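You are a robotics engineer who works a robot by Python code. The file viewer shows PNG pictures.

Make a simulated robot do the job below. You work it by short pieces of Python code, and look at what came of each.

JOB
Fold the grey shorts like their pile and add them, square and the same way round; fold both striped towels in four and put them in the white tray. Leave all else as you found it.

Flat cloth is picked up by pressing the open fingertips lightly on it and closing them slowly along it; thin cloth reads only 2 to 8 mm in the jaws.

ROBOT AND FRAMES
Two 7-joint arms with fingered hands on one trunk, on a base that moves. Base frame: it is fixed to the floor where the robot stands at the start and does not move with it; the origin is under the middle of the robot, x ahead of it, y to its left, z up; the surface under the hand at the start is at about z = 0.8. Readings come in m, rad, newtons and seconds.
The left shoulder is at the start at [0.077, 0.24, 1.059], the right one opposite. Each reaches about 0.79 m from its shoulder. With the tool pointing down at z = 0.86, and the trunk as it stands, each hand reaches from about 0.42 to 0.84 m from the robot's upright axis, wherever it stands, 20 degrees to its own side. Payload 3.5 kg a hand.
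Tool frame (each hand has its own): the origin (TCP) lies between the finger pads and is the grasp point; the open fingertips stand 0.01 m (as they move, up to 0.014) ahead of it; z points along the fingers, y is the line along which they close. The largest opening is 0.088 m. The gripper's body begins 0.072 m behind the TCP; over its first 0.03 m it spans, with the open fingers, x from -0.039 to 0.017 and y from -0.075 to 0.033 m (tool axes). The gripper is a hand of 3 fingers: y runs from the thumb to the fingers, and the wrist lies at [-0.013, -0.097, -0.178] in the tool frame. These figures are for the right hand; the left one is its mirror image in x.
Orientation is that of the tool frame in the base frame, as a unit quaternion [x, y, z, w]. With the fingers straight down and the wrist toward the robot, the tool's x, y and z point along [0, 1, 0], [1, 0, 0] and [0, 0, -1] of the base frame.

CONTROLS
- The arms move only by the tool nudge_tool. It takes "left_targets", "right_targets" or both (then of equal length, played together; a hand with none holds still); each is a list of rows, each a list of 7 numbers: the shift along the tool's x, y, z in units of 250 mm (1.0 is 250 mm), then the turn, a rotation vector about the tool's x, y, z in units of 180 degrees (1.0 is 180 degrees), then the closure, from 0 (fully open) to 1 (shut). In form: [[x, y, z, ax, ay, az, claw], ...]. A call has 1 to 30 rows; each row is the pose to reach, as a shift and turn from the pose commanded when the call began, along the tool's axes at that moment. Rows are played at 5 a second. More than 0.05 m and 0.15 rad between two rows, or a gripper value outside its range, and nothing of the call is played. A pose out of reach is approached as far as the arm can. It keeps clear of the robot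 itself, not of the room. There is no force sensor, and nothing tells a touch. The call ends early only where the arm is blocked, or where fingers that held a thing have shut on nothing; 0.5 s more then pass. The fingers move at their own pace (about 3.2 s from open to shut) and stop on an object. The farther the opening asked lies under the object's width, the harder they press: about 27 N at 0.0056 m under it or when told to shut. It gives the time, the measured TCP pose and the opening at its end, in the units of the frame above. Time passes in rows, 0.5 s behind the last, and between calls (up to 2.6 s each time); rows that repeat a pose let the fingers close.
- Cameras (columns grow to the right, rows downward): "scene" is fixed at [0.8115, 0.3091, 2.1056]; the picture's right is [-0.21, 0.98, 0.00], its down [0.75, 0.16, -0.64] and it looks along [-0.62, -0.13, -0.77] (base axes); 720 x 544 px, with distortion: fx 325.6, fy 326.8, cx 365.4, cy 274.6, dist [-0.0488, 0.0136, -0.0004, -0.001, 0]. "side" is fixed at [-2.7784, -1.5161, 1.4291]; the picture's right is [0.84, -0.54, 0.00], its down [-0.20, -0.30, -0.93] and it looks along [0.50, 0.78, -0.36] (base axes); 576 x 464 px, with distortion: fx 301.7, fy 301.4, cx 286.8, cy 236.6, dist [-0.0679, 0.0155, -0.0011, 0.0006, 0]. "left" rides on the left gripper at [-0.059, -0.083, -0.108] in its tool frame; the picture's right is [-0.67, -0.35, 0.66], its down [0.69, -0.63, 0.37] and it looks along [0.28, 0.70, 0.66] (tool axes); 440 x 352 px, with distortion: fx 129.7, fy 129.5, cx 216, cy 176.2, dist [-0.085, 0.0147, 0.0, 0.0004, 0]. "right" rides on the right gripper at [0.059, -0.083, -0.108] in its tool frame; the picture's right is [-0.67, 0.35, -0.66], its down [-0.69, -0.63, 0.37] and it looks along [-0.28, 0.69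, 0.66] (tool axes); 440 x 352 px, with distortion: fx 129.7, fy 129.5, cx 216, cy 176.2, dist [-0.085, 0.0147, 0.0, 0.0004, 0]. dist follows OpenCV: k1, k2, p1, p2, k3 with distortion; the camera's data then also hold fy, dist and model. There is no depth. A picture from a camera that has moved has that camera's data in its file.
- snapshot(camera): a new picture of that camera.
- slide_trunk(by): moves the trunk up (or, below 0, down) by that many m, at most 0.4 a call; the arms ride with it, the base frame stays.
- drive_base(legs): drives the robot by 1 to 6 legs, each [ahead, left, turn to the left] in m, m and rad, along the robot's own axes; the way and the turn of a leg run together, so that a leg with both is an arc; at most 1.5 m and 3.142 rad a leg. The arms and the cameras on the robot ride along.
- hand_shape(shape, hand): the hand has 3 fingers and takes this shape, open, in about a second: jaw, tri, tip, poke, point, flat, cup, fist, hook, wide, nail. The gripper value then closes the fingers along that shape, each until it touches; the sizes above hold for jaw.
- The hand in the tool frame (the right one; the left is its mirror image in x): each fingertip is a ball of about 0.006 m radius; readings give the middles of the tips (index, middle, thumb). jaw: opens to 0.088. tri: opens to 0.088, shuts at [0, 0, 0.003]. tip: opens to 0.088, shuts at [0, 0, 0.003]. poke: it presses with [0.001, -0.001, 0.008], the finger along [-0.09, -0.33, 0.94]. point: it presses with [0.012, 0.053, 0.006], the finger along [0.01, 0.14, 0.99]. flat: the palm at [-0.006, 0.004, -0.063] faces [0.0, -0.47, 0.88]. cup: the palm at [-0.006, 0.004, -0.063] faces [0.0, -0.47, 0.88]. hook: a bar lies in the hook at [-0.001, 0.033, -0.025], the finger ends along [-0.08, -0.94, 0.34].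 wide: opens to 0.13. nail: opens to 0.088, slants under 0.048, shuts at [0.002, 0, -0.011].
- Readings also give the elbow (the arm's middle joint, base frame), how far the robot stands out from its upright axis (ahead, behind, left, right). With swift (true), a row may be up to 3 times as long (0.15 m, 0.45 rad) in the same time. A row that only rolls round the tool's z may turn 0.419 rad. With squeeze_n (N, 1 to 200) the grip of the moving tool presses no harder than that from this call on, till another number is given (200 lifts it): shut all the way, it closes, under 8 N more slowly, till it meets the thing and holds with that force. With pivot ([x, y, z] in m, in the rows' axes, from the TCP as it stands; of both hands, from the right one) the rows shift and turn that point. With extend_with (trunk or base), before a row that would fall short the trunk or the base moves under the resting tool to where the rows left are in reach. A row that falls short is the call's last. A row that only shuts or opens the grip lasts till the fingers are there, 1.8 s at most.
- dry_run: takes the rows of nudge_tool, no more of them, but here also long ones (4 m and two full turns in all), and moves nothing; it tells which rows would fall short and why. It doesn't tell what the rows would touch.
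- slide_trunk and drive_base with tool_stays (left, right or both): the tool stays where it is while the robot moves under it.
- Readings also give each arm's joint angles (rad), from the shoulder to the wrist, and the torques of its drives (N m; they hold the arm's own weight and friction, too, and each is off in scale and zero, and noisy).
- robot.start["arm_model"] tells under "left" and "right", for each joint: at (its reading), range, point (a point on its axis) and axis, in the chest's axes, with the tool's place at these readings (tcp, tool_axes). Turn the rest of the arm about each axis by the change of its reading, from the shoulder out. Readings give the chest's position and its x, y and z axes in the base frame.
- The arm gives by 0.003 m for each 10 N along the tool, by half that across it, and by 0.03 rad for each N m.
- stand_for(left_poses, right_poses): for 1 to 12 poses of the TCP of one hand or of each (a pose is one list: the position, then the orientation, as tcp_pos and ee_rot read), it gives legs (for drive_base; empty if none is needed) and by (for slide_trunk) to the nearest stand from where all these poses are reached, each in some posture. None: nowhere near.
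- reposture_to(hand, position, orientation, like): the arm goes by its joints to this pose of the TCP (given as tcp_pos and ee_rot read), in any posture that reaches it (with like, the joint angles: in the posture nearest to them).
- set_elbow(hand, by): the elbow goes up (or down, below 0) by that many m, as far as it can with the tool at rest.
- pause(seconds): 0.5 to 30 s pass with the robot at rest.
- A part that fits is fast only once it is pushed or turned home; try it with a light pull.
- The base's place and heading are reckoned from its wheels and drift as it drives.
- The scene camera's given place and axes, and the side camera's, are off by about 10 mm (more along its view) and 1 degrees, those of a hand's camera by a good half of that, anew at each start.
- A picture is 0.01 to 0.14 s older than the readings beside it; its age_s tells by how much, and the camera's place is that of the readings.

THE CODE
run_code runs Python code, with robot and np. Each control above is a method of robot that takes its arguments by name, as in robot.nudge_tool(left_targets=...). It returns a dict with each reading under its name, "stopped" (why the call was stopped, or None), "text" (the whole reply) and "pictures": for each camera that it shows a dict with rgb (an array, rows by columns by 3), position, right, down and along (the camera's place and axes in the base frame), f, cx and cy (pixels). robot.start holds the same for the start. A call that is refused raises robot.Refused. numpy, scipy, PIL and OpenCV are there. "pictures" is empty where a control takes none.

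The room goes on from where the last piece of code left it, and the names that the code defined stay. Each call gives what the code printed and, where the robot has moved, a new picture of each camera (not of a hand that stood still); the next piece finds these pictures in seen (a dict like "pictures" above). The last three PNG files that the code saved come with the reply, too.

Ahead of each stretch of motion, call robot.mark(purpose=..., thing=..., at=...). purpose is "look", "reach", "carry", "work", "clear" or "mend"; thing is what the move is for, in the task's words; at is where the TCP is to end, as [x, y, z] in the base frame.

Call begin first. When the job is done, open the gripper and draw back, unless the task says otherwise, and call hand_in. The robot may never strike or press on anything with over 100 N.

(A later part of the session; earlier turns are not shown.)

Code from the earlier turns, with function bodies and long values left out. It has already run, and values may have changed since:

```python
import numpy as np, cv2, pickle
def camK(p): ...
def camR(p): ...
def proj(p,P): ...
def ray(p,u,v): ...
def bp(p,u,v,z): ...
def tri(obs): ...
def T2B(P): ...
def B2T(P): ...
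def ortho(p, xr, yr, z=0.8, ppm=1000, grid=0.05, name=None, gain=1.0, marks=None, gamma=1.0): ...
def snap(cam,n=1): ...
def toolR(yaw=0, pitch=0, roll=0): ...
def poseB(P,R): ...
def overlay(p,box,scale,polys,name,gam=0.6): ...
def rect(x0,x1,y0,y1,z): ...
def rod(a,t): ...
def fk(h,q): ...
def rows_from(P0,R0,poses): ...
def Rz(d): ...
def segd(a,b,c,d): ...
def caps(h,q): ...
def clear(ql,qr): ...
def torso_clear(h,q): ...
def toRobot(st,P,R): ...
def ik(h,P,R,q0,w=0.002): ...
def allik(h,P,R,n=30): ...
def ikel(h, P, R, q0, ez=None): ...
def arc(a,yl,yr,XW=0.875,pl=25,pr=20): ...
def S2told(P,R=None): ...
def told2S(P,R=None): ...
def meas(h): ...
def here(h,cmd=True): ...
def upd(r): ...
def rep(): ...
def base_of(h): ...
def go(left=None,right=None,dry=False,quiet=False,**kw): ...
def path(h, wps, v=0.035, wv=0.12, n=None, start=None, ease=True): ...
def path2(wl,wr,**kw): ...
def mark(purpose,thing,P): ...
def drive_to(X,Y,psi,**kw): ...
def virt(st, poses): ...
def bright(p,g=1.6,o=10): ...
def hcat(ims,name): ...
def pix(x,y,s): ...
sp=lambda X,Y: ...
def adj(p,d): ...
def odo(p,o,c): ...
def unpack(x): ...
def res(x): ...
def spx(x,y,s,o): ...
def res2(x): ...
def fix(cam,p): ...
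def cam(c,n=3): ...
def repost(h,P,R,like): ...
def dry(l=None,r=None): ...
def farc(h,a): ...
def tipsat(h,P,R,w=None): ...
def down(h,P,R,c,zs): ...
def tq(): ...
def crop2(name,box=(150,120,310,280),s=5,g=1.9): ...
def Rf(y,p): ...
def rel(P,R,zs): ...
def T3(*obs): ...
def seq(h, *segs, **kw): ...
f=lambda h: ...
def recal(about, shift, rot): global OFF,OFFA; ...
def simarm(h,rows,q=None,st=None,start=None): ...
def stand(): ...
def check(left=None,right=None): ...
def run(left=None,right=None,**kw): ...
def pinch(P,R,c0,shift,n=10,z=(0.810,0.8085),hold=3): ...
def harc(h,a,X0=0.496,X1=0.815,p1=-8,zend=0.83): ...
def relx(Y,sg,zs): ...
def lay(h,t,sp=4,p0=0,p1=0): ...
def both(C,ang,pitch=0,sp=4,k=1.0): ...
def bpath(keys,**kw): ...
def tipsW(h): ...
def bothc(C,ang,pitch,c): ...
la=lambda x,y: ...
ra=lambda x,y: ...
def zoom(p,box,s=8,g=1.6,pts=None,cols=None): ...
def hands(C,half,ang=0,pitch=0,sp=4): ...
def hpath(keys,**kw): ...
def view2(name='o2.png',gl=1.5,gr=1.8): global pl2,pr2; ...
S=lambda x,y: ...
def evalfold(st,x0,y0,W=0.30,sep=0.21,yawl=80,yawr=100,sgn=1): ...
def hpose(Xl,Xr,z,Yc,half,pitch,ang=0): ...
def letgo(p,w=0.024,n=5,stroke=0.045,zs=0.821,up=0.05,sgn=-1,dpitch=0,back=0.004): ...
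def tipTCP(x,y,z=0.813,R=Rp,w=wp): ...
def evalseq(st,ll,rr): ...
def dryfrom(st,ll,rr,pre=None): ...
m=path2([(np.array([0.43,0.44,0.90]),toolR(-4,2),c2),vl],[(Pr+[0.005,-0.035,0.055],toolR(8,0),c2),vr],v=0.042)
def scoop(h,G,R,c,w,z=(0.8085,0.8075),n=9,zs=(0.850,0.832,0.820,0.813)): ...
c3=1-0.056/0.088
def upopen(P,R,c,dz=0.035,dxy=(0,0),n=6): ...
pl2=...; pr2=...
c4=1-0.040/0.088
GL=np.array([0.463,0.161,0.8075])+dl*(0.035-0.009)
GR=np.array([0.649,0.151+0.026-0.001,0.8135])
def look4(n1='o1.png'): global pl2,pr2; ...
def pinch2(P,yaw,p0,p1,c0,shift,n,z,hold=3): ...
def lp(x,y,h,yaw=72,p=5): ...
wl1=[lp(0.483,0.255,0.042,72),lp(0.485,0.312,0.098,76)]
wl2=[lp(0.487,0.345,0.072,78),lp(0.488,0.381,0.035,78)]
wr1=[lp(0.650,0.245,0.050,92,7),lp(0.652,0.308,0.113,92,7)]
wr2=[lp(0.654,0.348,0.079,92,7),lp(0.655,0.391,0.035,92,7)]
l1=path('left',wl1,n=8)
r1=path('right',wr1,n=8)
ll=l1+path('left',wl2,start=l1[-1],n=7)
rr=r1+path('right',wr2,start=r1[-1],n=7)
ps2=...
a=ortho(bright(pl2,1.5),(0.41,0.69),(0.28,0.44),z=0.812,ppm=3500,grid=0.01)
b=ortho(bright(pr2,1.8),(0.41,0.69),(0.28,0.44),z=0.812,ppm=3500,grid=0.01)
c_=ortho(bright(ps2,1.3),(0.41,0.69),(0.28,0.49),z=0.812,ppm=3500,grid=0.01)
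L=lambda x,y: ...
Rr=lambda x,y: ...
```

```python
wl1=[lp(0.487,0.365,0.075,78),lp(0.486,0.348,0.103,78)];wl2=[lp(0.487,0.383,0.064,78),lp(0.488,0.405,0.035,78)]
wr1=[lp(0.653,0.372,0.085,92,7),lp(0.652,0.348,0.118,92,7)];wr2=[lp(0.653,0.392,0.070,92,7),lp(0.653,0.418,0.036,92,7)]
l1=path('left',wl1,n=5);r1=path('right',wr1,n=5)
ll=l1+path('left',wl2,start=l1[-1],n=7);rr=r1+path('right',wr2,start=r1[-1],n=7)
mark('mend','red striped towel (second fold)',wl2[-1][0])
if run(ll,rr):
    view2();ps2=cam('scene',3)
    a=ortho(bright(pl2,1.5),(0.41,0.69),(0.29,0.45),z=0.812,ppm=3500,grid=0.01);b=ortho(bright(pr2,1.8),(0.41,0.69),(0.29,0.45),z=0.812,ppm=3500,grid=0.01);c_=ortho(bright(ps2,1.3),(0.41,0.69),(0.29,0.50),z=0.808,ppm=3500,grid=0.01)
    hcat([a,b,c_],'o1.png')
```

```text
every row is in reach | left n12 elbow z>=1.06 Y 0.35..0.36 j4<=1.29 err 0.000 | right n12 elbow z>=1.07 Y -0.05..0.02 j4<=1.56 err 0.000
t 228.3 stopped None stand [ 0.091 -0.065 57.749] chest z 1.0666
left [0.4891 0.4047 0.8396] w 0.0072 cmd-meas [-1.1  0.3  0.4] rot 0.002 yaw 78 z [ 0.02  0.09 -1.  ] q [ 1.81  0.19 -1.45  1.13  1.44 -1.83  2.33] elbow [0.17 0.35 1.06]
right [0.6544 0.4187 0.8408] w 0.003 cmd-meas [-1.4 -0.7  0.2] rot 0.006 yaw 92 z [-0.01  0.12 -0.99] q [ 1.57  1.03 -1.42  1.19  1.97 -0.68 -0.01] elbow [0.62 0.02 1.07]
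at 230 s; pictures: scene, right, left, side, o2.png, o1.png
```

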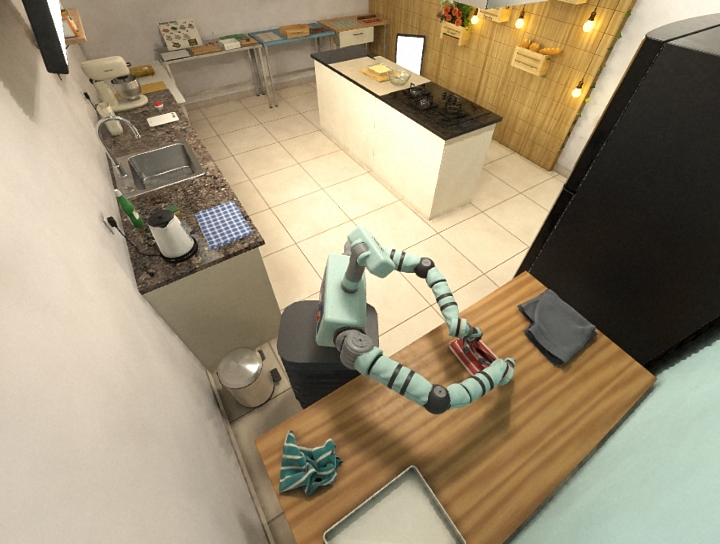

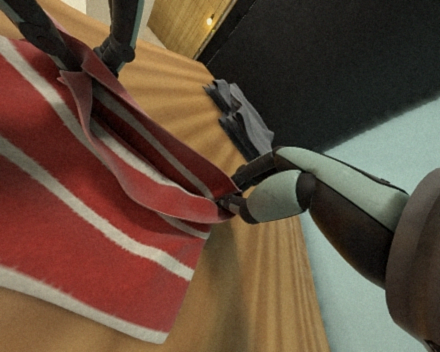

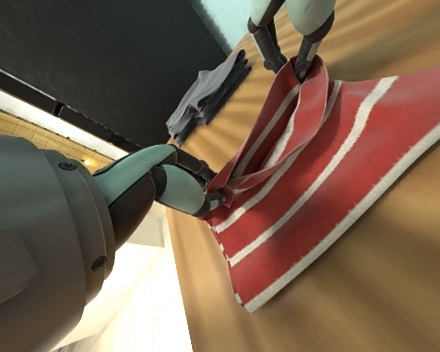

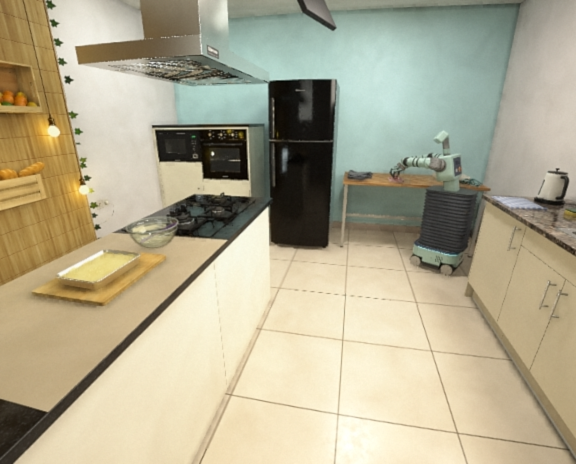

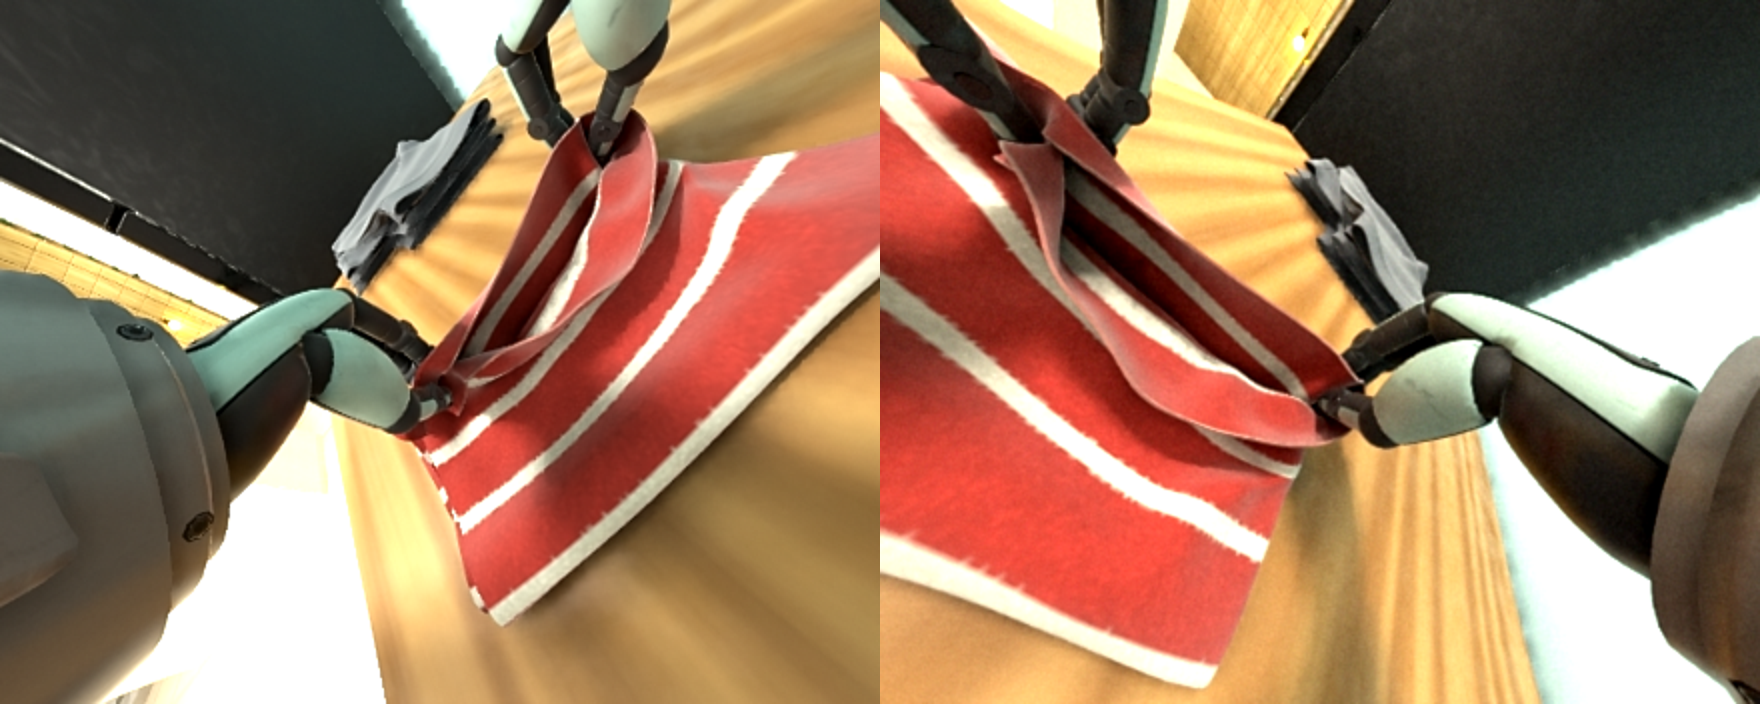

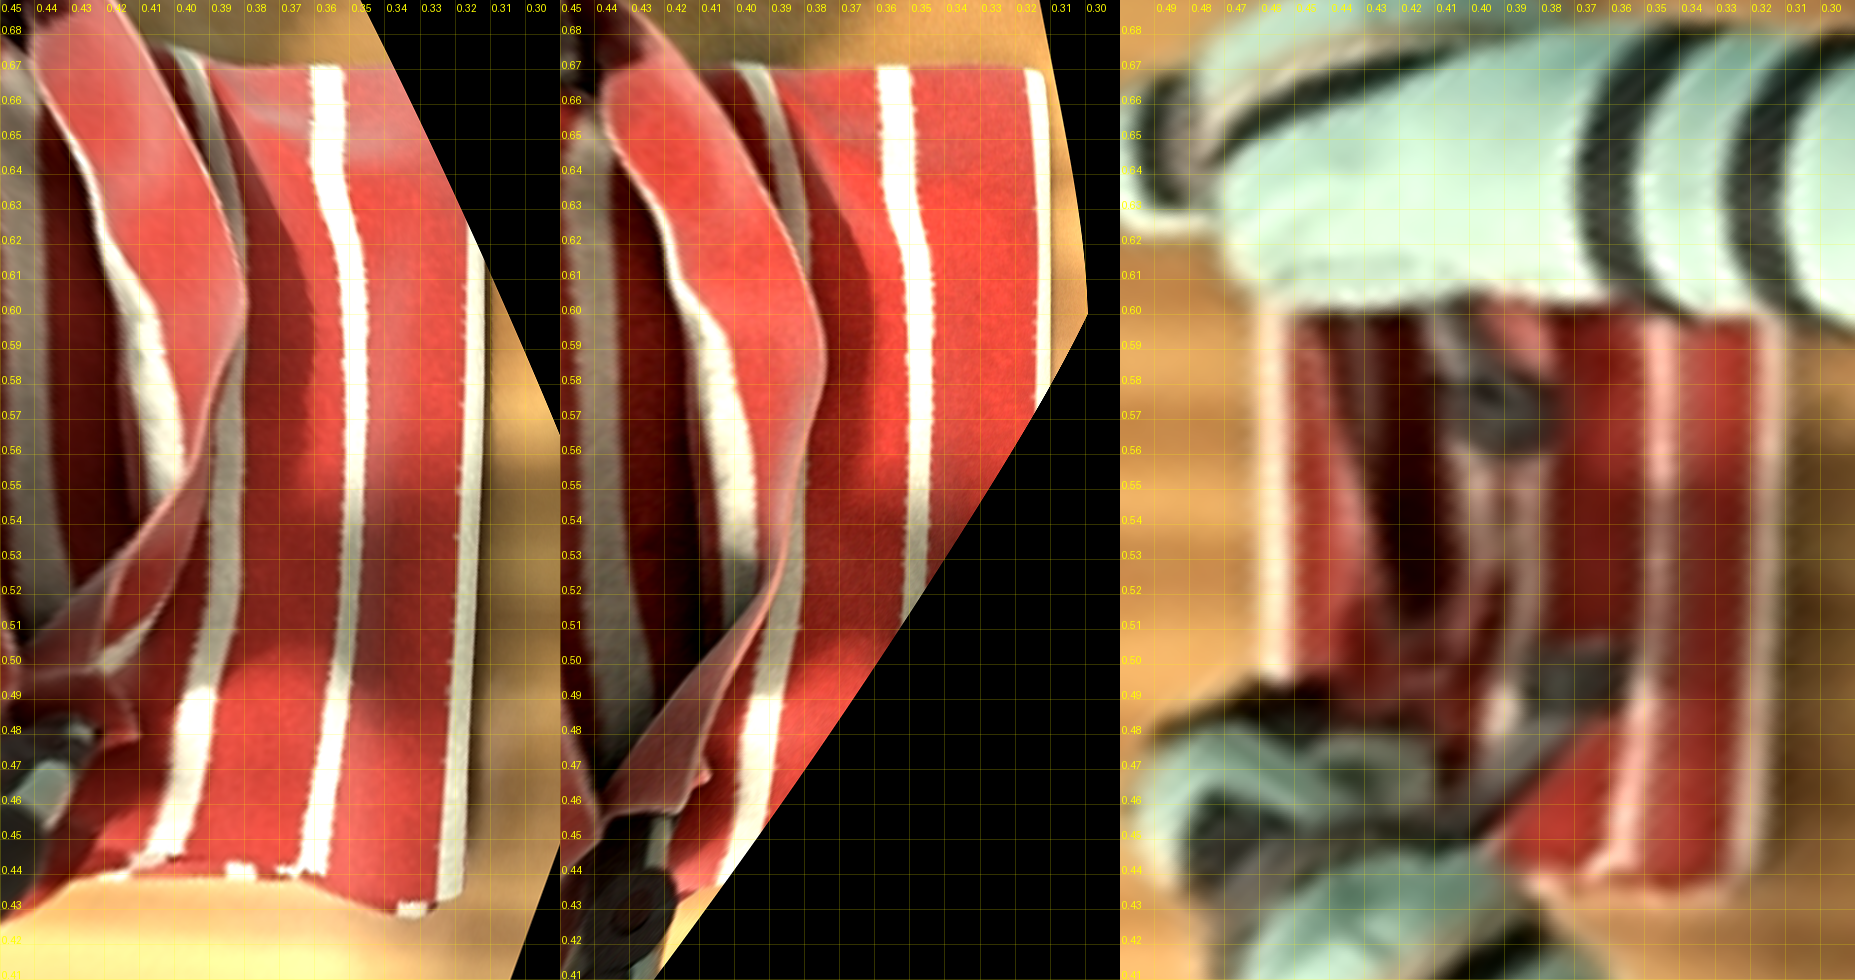

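```python
m=path2([lp(0.488,0.418,0.025,78,-14)],[lp(0.653,0.432,0.025,92,-12)],n=5)
ll=m['left']+letgo(m['left'][-1],w=0.03,stroke=0.05,zs=0.8245,sgn=1,dpitch=16,up=0.05,back=0.002);rr=m['right']+letgo(m['right'][-1],w=0.03,stroke=0.04,zs=0.8245,sgn=1,dpitch=16,up=0.05,back=0.0)
mark('work','red striped towel (second fold)',m['left'][-1][0])
if run(ll,rr):
    view2();ps2=cam('scene',3)
    a=ortho(bright(pl2,1.5),(0.41,0.69),(0.29,0.50),z=0.812,ppm=2800,grid=0.01);b=ortho(bright(pr2,1.8),(0.41,0.69),(0.29,0.50),z=0.812,ppm=2800,grid=0.01);c_=ortho(bright(ps2,1.3),(0.41,0.69),(0.29,0.50),z=0.808,ppm=2800,grid=0.01)
    hcat([a,b,c_],'o1.png')
```

```text
Traceback (most recent call last):
  File "code113", line 1, in <module>
    m=path2([lp(0.488,0.418,0.025,78,-14)],[lp(0.653,0.432,0.025,92,-12)],n=5)
  File "code14", line 66, in path2
    return dict(left=path('left',wl,n=n,**kw),right=path('right',wr,n=n,**kw))
                     ~~~~^^^^^^^^^^^^^^^^^^^^
TypeError: path() got multiple values for keyword argument 'n'
at 230 s; pictures: none, as the robot has not moved
```

```python
m=dict(left=path('left',[lp(0.488,0.418,0.025,78,-14)],n=5),right=path('right',[lp(0.653,0.432,0.025,92,-12)],n=5))
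ll=m['left']+letgo(m['left'][-1],w=0.03,stroke=0.05,zs=0.8245,sgn=1,dpitch=16,up=0.05,back=0.002);rr=m['right']+letgo(m['right'][-1],w=0.03,stroke=0.04,zs=0.8245,sgn=1,dpitch=16,up=0.05,back=0.0)
mark('work','red striped towel (second fold)',m['left'][-1][0])
def tri3(xr,yr,ppm=2800):
    global ps2
    view2();ps2=cam('scene',3)
    hcat([ortho(bright(p,g),xr,yr,z=z,ppm=ppm,grid=0.01) for p,g,z in((pl2,1.5,0.812),(pr2,1.8,0.812),(ps2,1.3,0.81))],'o1.png')
if run(ll,rr): tri3((0.41,0.69),(0.29,0.50))
```

```text
every row is in reach | left n17 elbow z>=1.04 Y 0.34..0.36 j4<=1.13 err 0.000 | right n17 elbow z>=1.04 Y 0.03..0.11 j4<=1.17 err 0.000
t 235.5 stopped None stand [ 0.091 -0.065 57.749] chest z 1.0672
left [0.5023 0.4832 0.8741] w 0.0283 cmd-meas [-0.4  0.4  0.4] rot 0.003 yaw 78 z [ 0.01  0.04 -1.  ] q [ 1.84  0.16 -1.32  0.76  1.4  -1.64  1.91] elbow [0.18 0.34 1.07]
right [0.6526 0.487  0.8754] w 0.0285 cmd-meas [-1.5 -0.1 -0.9] rot 0.007 yaw 92 z [-0.01  0.07 -1.  ] q [ 1.68  0.69 -1.33  0.64  2.16 -0.97 -0.16] elbow [0.56 0.11 1.07]
at 236 s; pictures: scene, right, left, side, o2.png, o1.png
```

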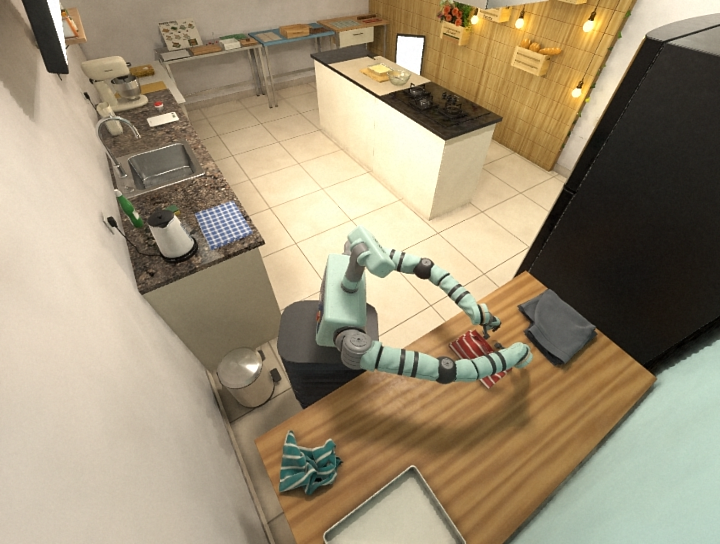

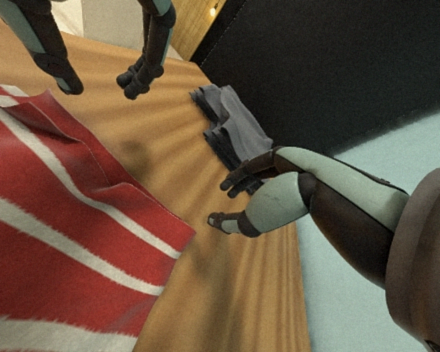

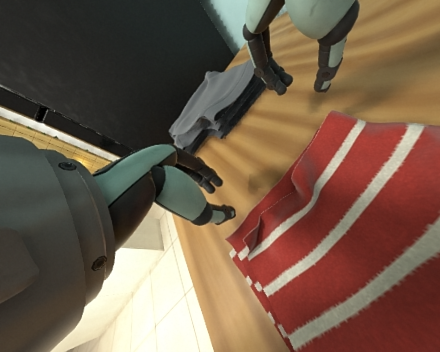

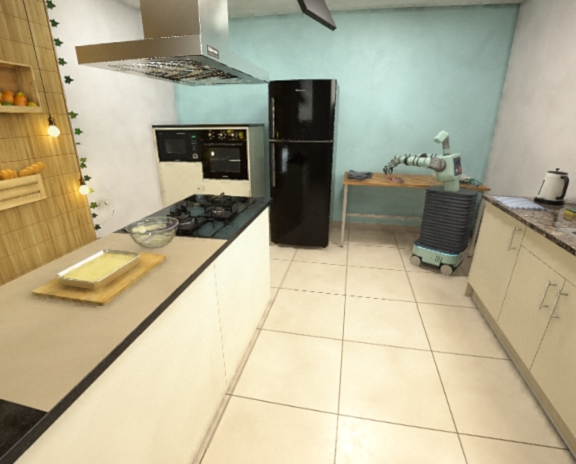

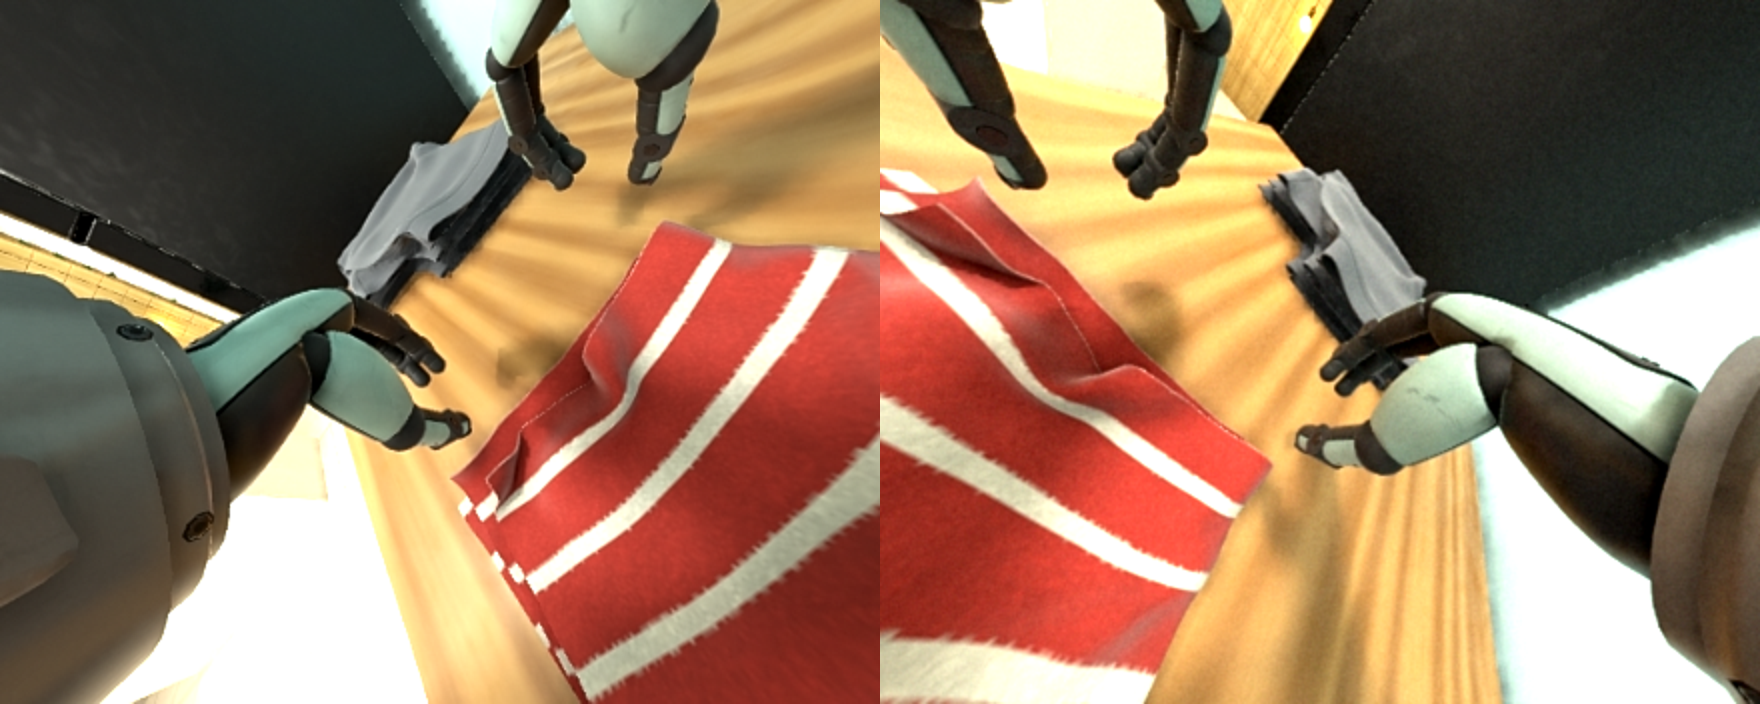

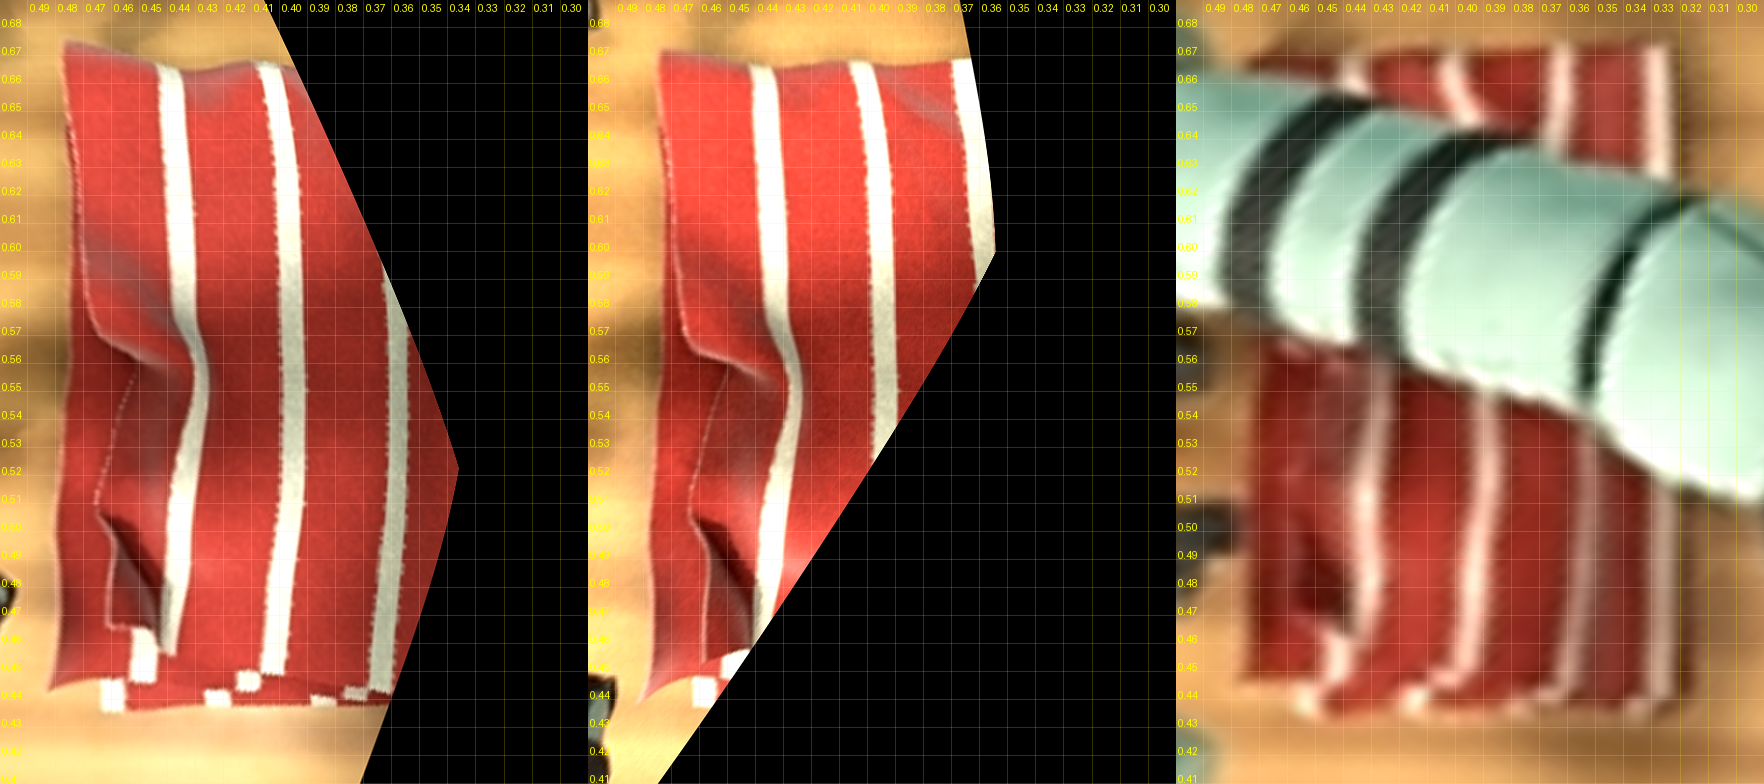

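```python
hcat([zoom(pl2,(215,160,315,290),7,1.7),zoom(pr2,(0,70,130,200),7,2.0)],'o1.png')
```

```text
at 236 s; pictures: o1.png
```

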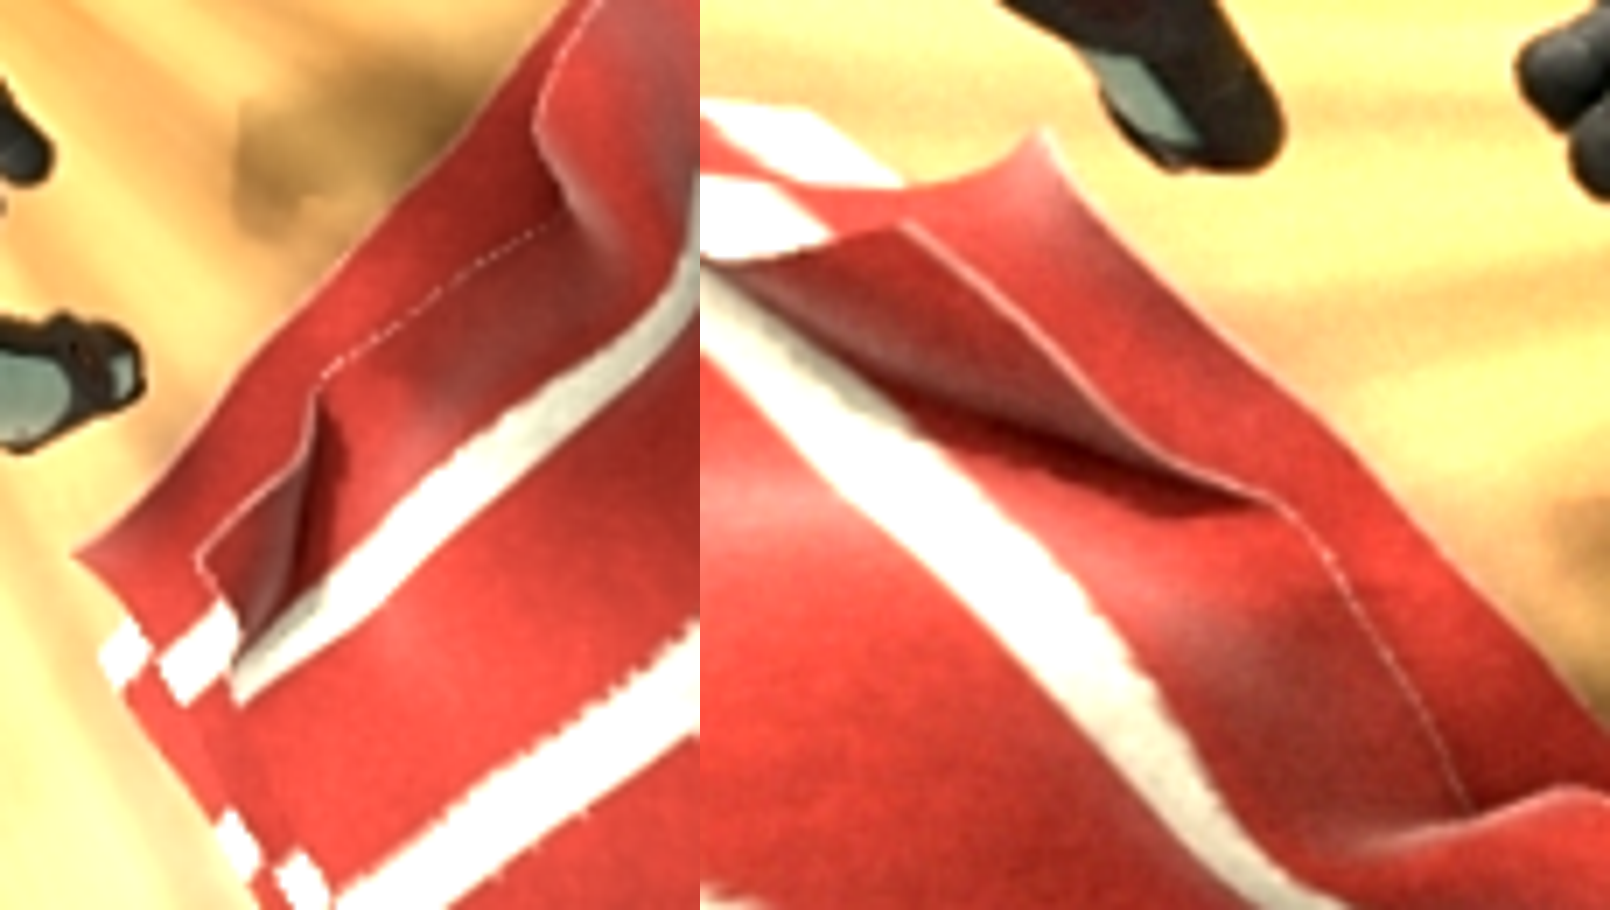

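```python
c5=1-0.046/0.088;RL3=toolR(82,5);RR3=toolR(92,5)
m=path2([(np.array([0.48,0.40,0.875]),toolR(80,4),c5),(np.array([0.468,0.342,0.85]),RL3,c5)],[(np.array([0.648,0.40,0.875]),RR3,c5),(np.array([0.645,0.342,0.85]),RR3,c5)],v=0.03)
mark('reach','red striped towel (folded edge)',[0.468,0.342,0.811])
if run(**m): tri3((0.41,0.69),(0.29,0.50))
```

```text
every row is in reach | left n6 elbow z>=1.06 Y 0.35..0.36 j4<=1.35 err 0.000 | right n6 elbow z>=1.07 Y -0.05..0.09 j4<=1.57 err 0.000
t 237.8 stopped None stand [ 0.091 -0.066 57.749] chest z 1.0665
left [0.4687 0.3422 0.8502] w 0.0443 cmd-meas [-0.7 -0.2 -0.2] rot 0.006 yaw 82 z [ 0.01  0.08 -1.  ] q [ 1.87  0.18 -1.47  1.33  1.65 -2.06  2.67] elbow [0.18 0.35 1.08]
right [0.6467 0.3417 0.8506] w 0.0446 cmd-meas [-1.7  0.3 -0.6] rot 0.002 yaw 92 z [-0.    0.09 -1.  ] q [ 1.62  1.29 -1.55  1.56  1.87 -0.62  0.15] elbow [ 0.64 -0.05  1.1 ]
at 238 s; pictures: scene, right, left, side, o2.png, o1.png
```

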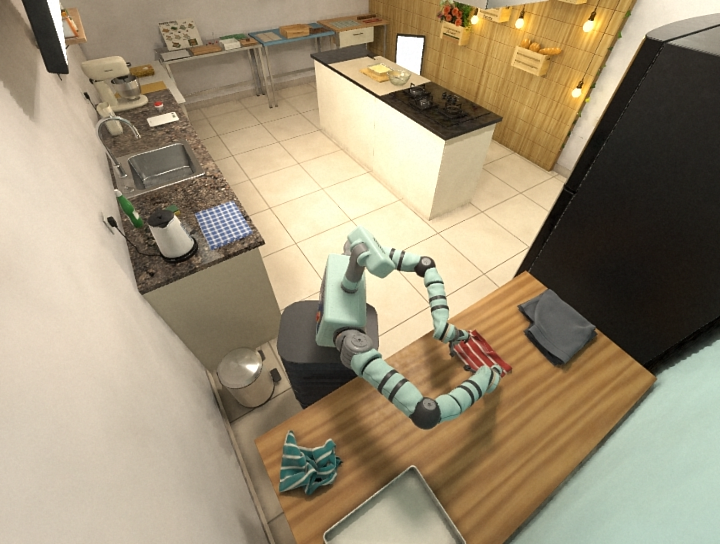

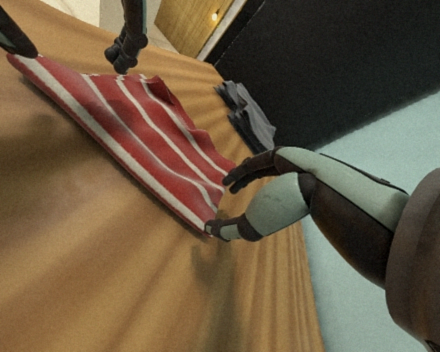

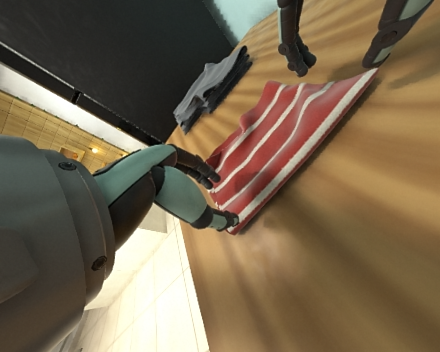

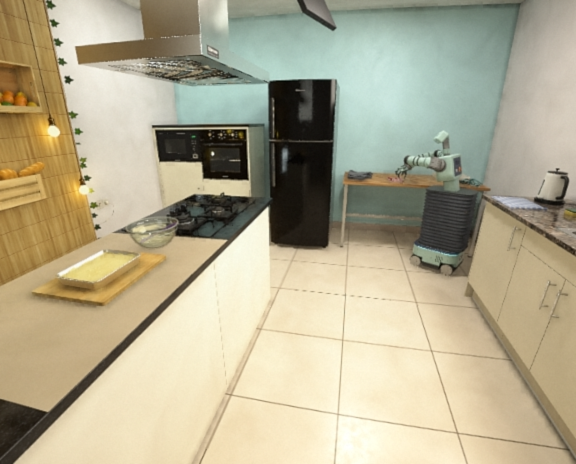

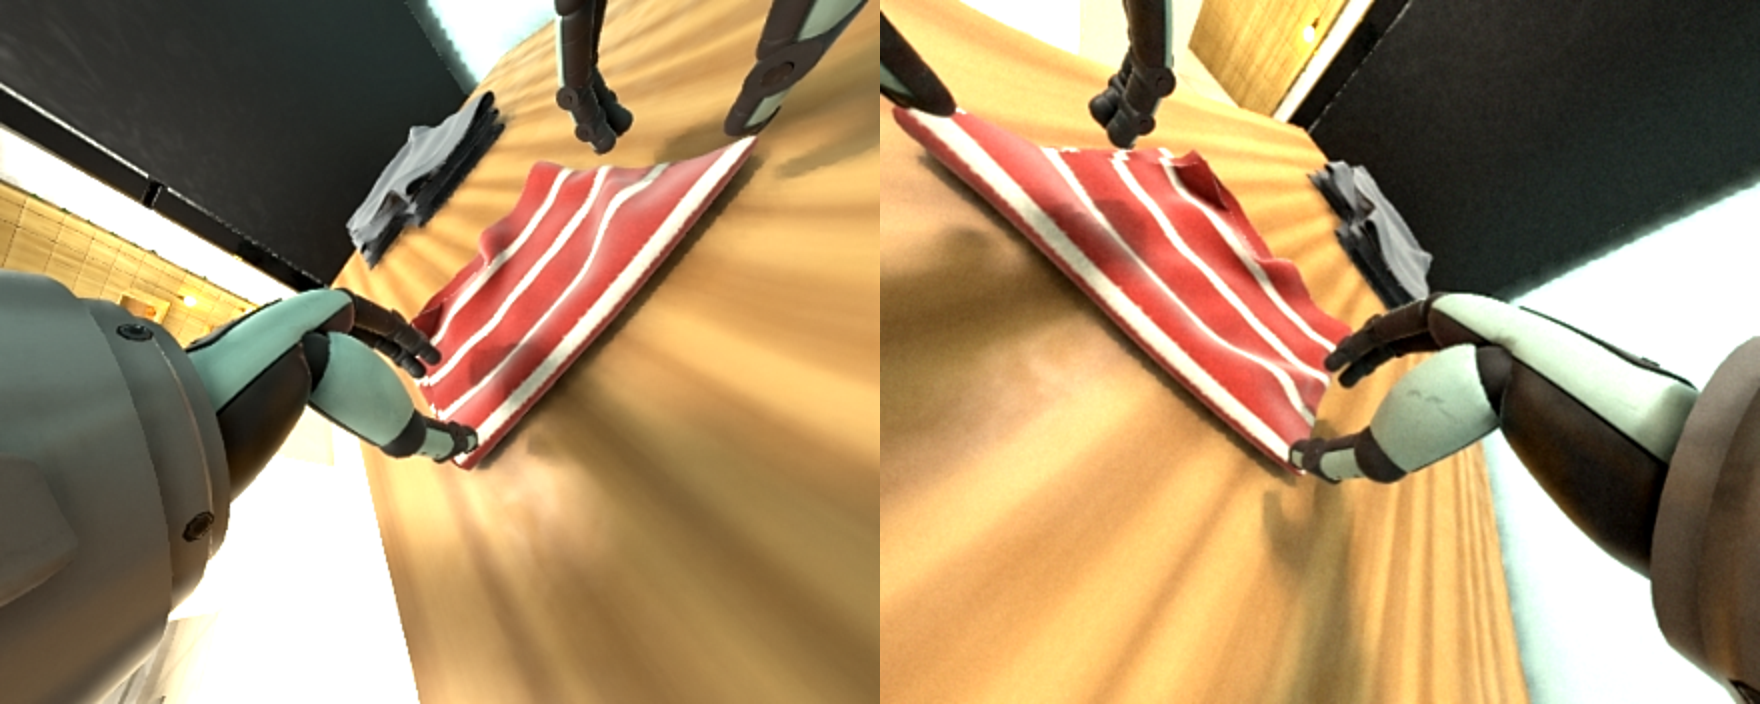

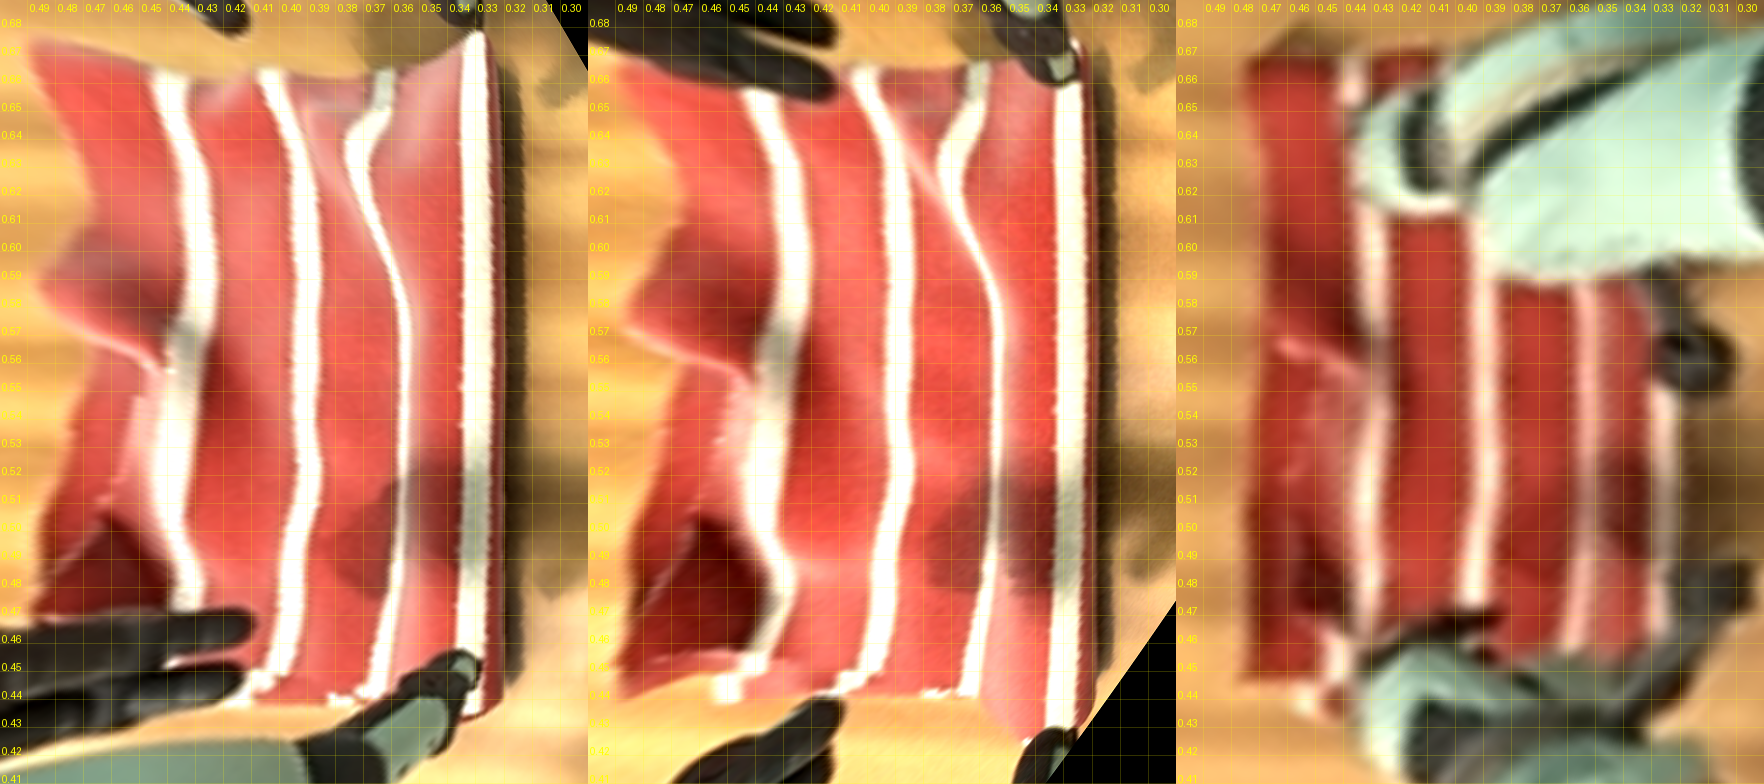

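```python
GL=np.array([0.467,0.342,0.8108]);GR=np.array([0.644,0.342,0.8103])
ll=down('left',GL,RL3,c5,[0.838,0.826,0.817,0.812,0.8108])+pinch2(GL,82,5,6,c5,0.020,12,(0.8108,0.8095))
rr=down('right',GR,RR3,c5,[0.838,0.826,0.817,0.812,0.8103])+pinch2(GR,92,5,6,c5,0.020,12,(0.8103,0.809))
if run(ll,rr): look4()
```

```text
every row is in reach | left n20 elbow z>=1.04 Y 0.35..0.35 j4<=1.34 err 0.000 | right n20 elbow z>=1.07 Y -0.04..-0.02 j4<=1.57 err 0.000
t 242.3 stopped None stand [ 0.091 -0.067 57.749] chest z 1.0666
left [0.471  0.3607 0.8111] w 0.0054 cmd-meas [-1.3  1.1 -1.6] rot 0.005 yaw 82 z [ 0.01  0.1  -0.99] q [ 1.79  0.15 -1.51  1.25  1.51 -1.96  2.6 ] elbow [0.18 0.34 1.05]
right [0.6447 0.3623 0.8106] w 0.007 cmd-meas [-1.4 -0.3 -1.6] rot 0.004 yaw 92 z [-0.01  0.11 -0.99] q [ 1.54  1.18 -1.54  1.45  1.82 -0.54  0.11] elbow [ 0.64 -0.02  1.08]
[[-0.0038, 0.0083, 0.0032], [0.0088, 0.0064, 0.0012], [-0.0027, -0.0047, 0.0011]] [[0.0051, 0.0099, 0.0027], [-0.0099, 0.0089, 0.0015], [0.0024, -0.0022, -0.0001]]
at 242 s; pictures: scene, right, left, side, o1.png, o2.png
```

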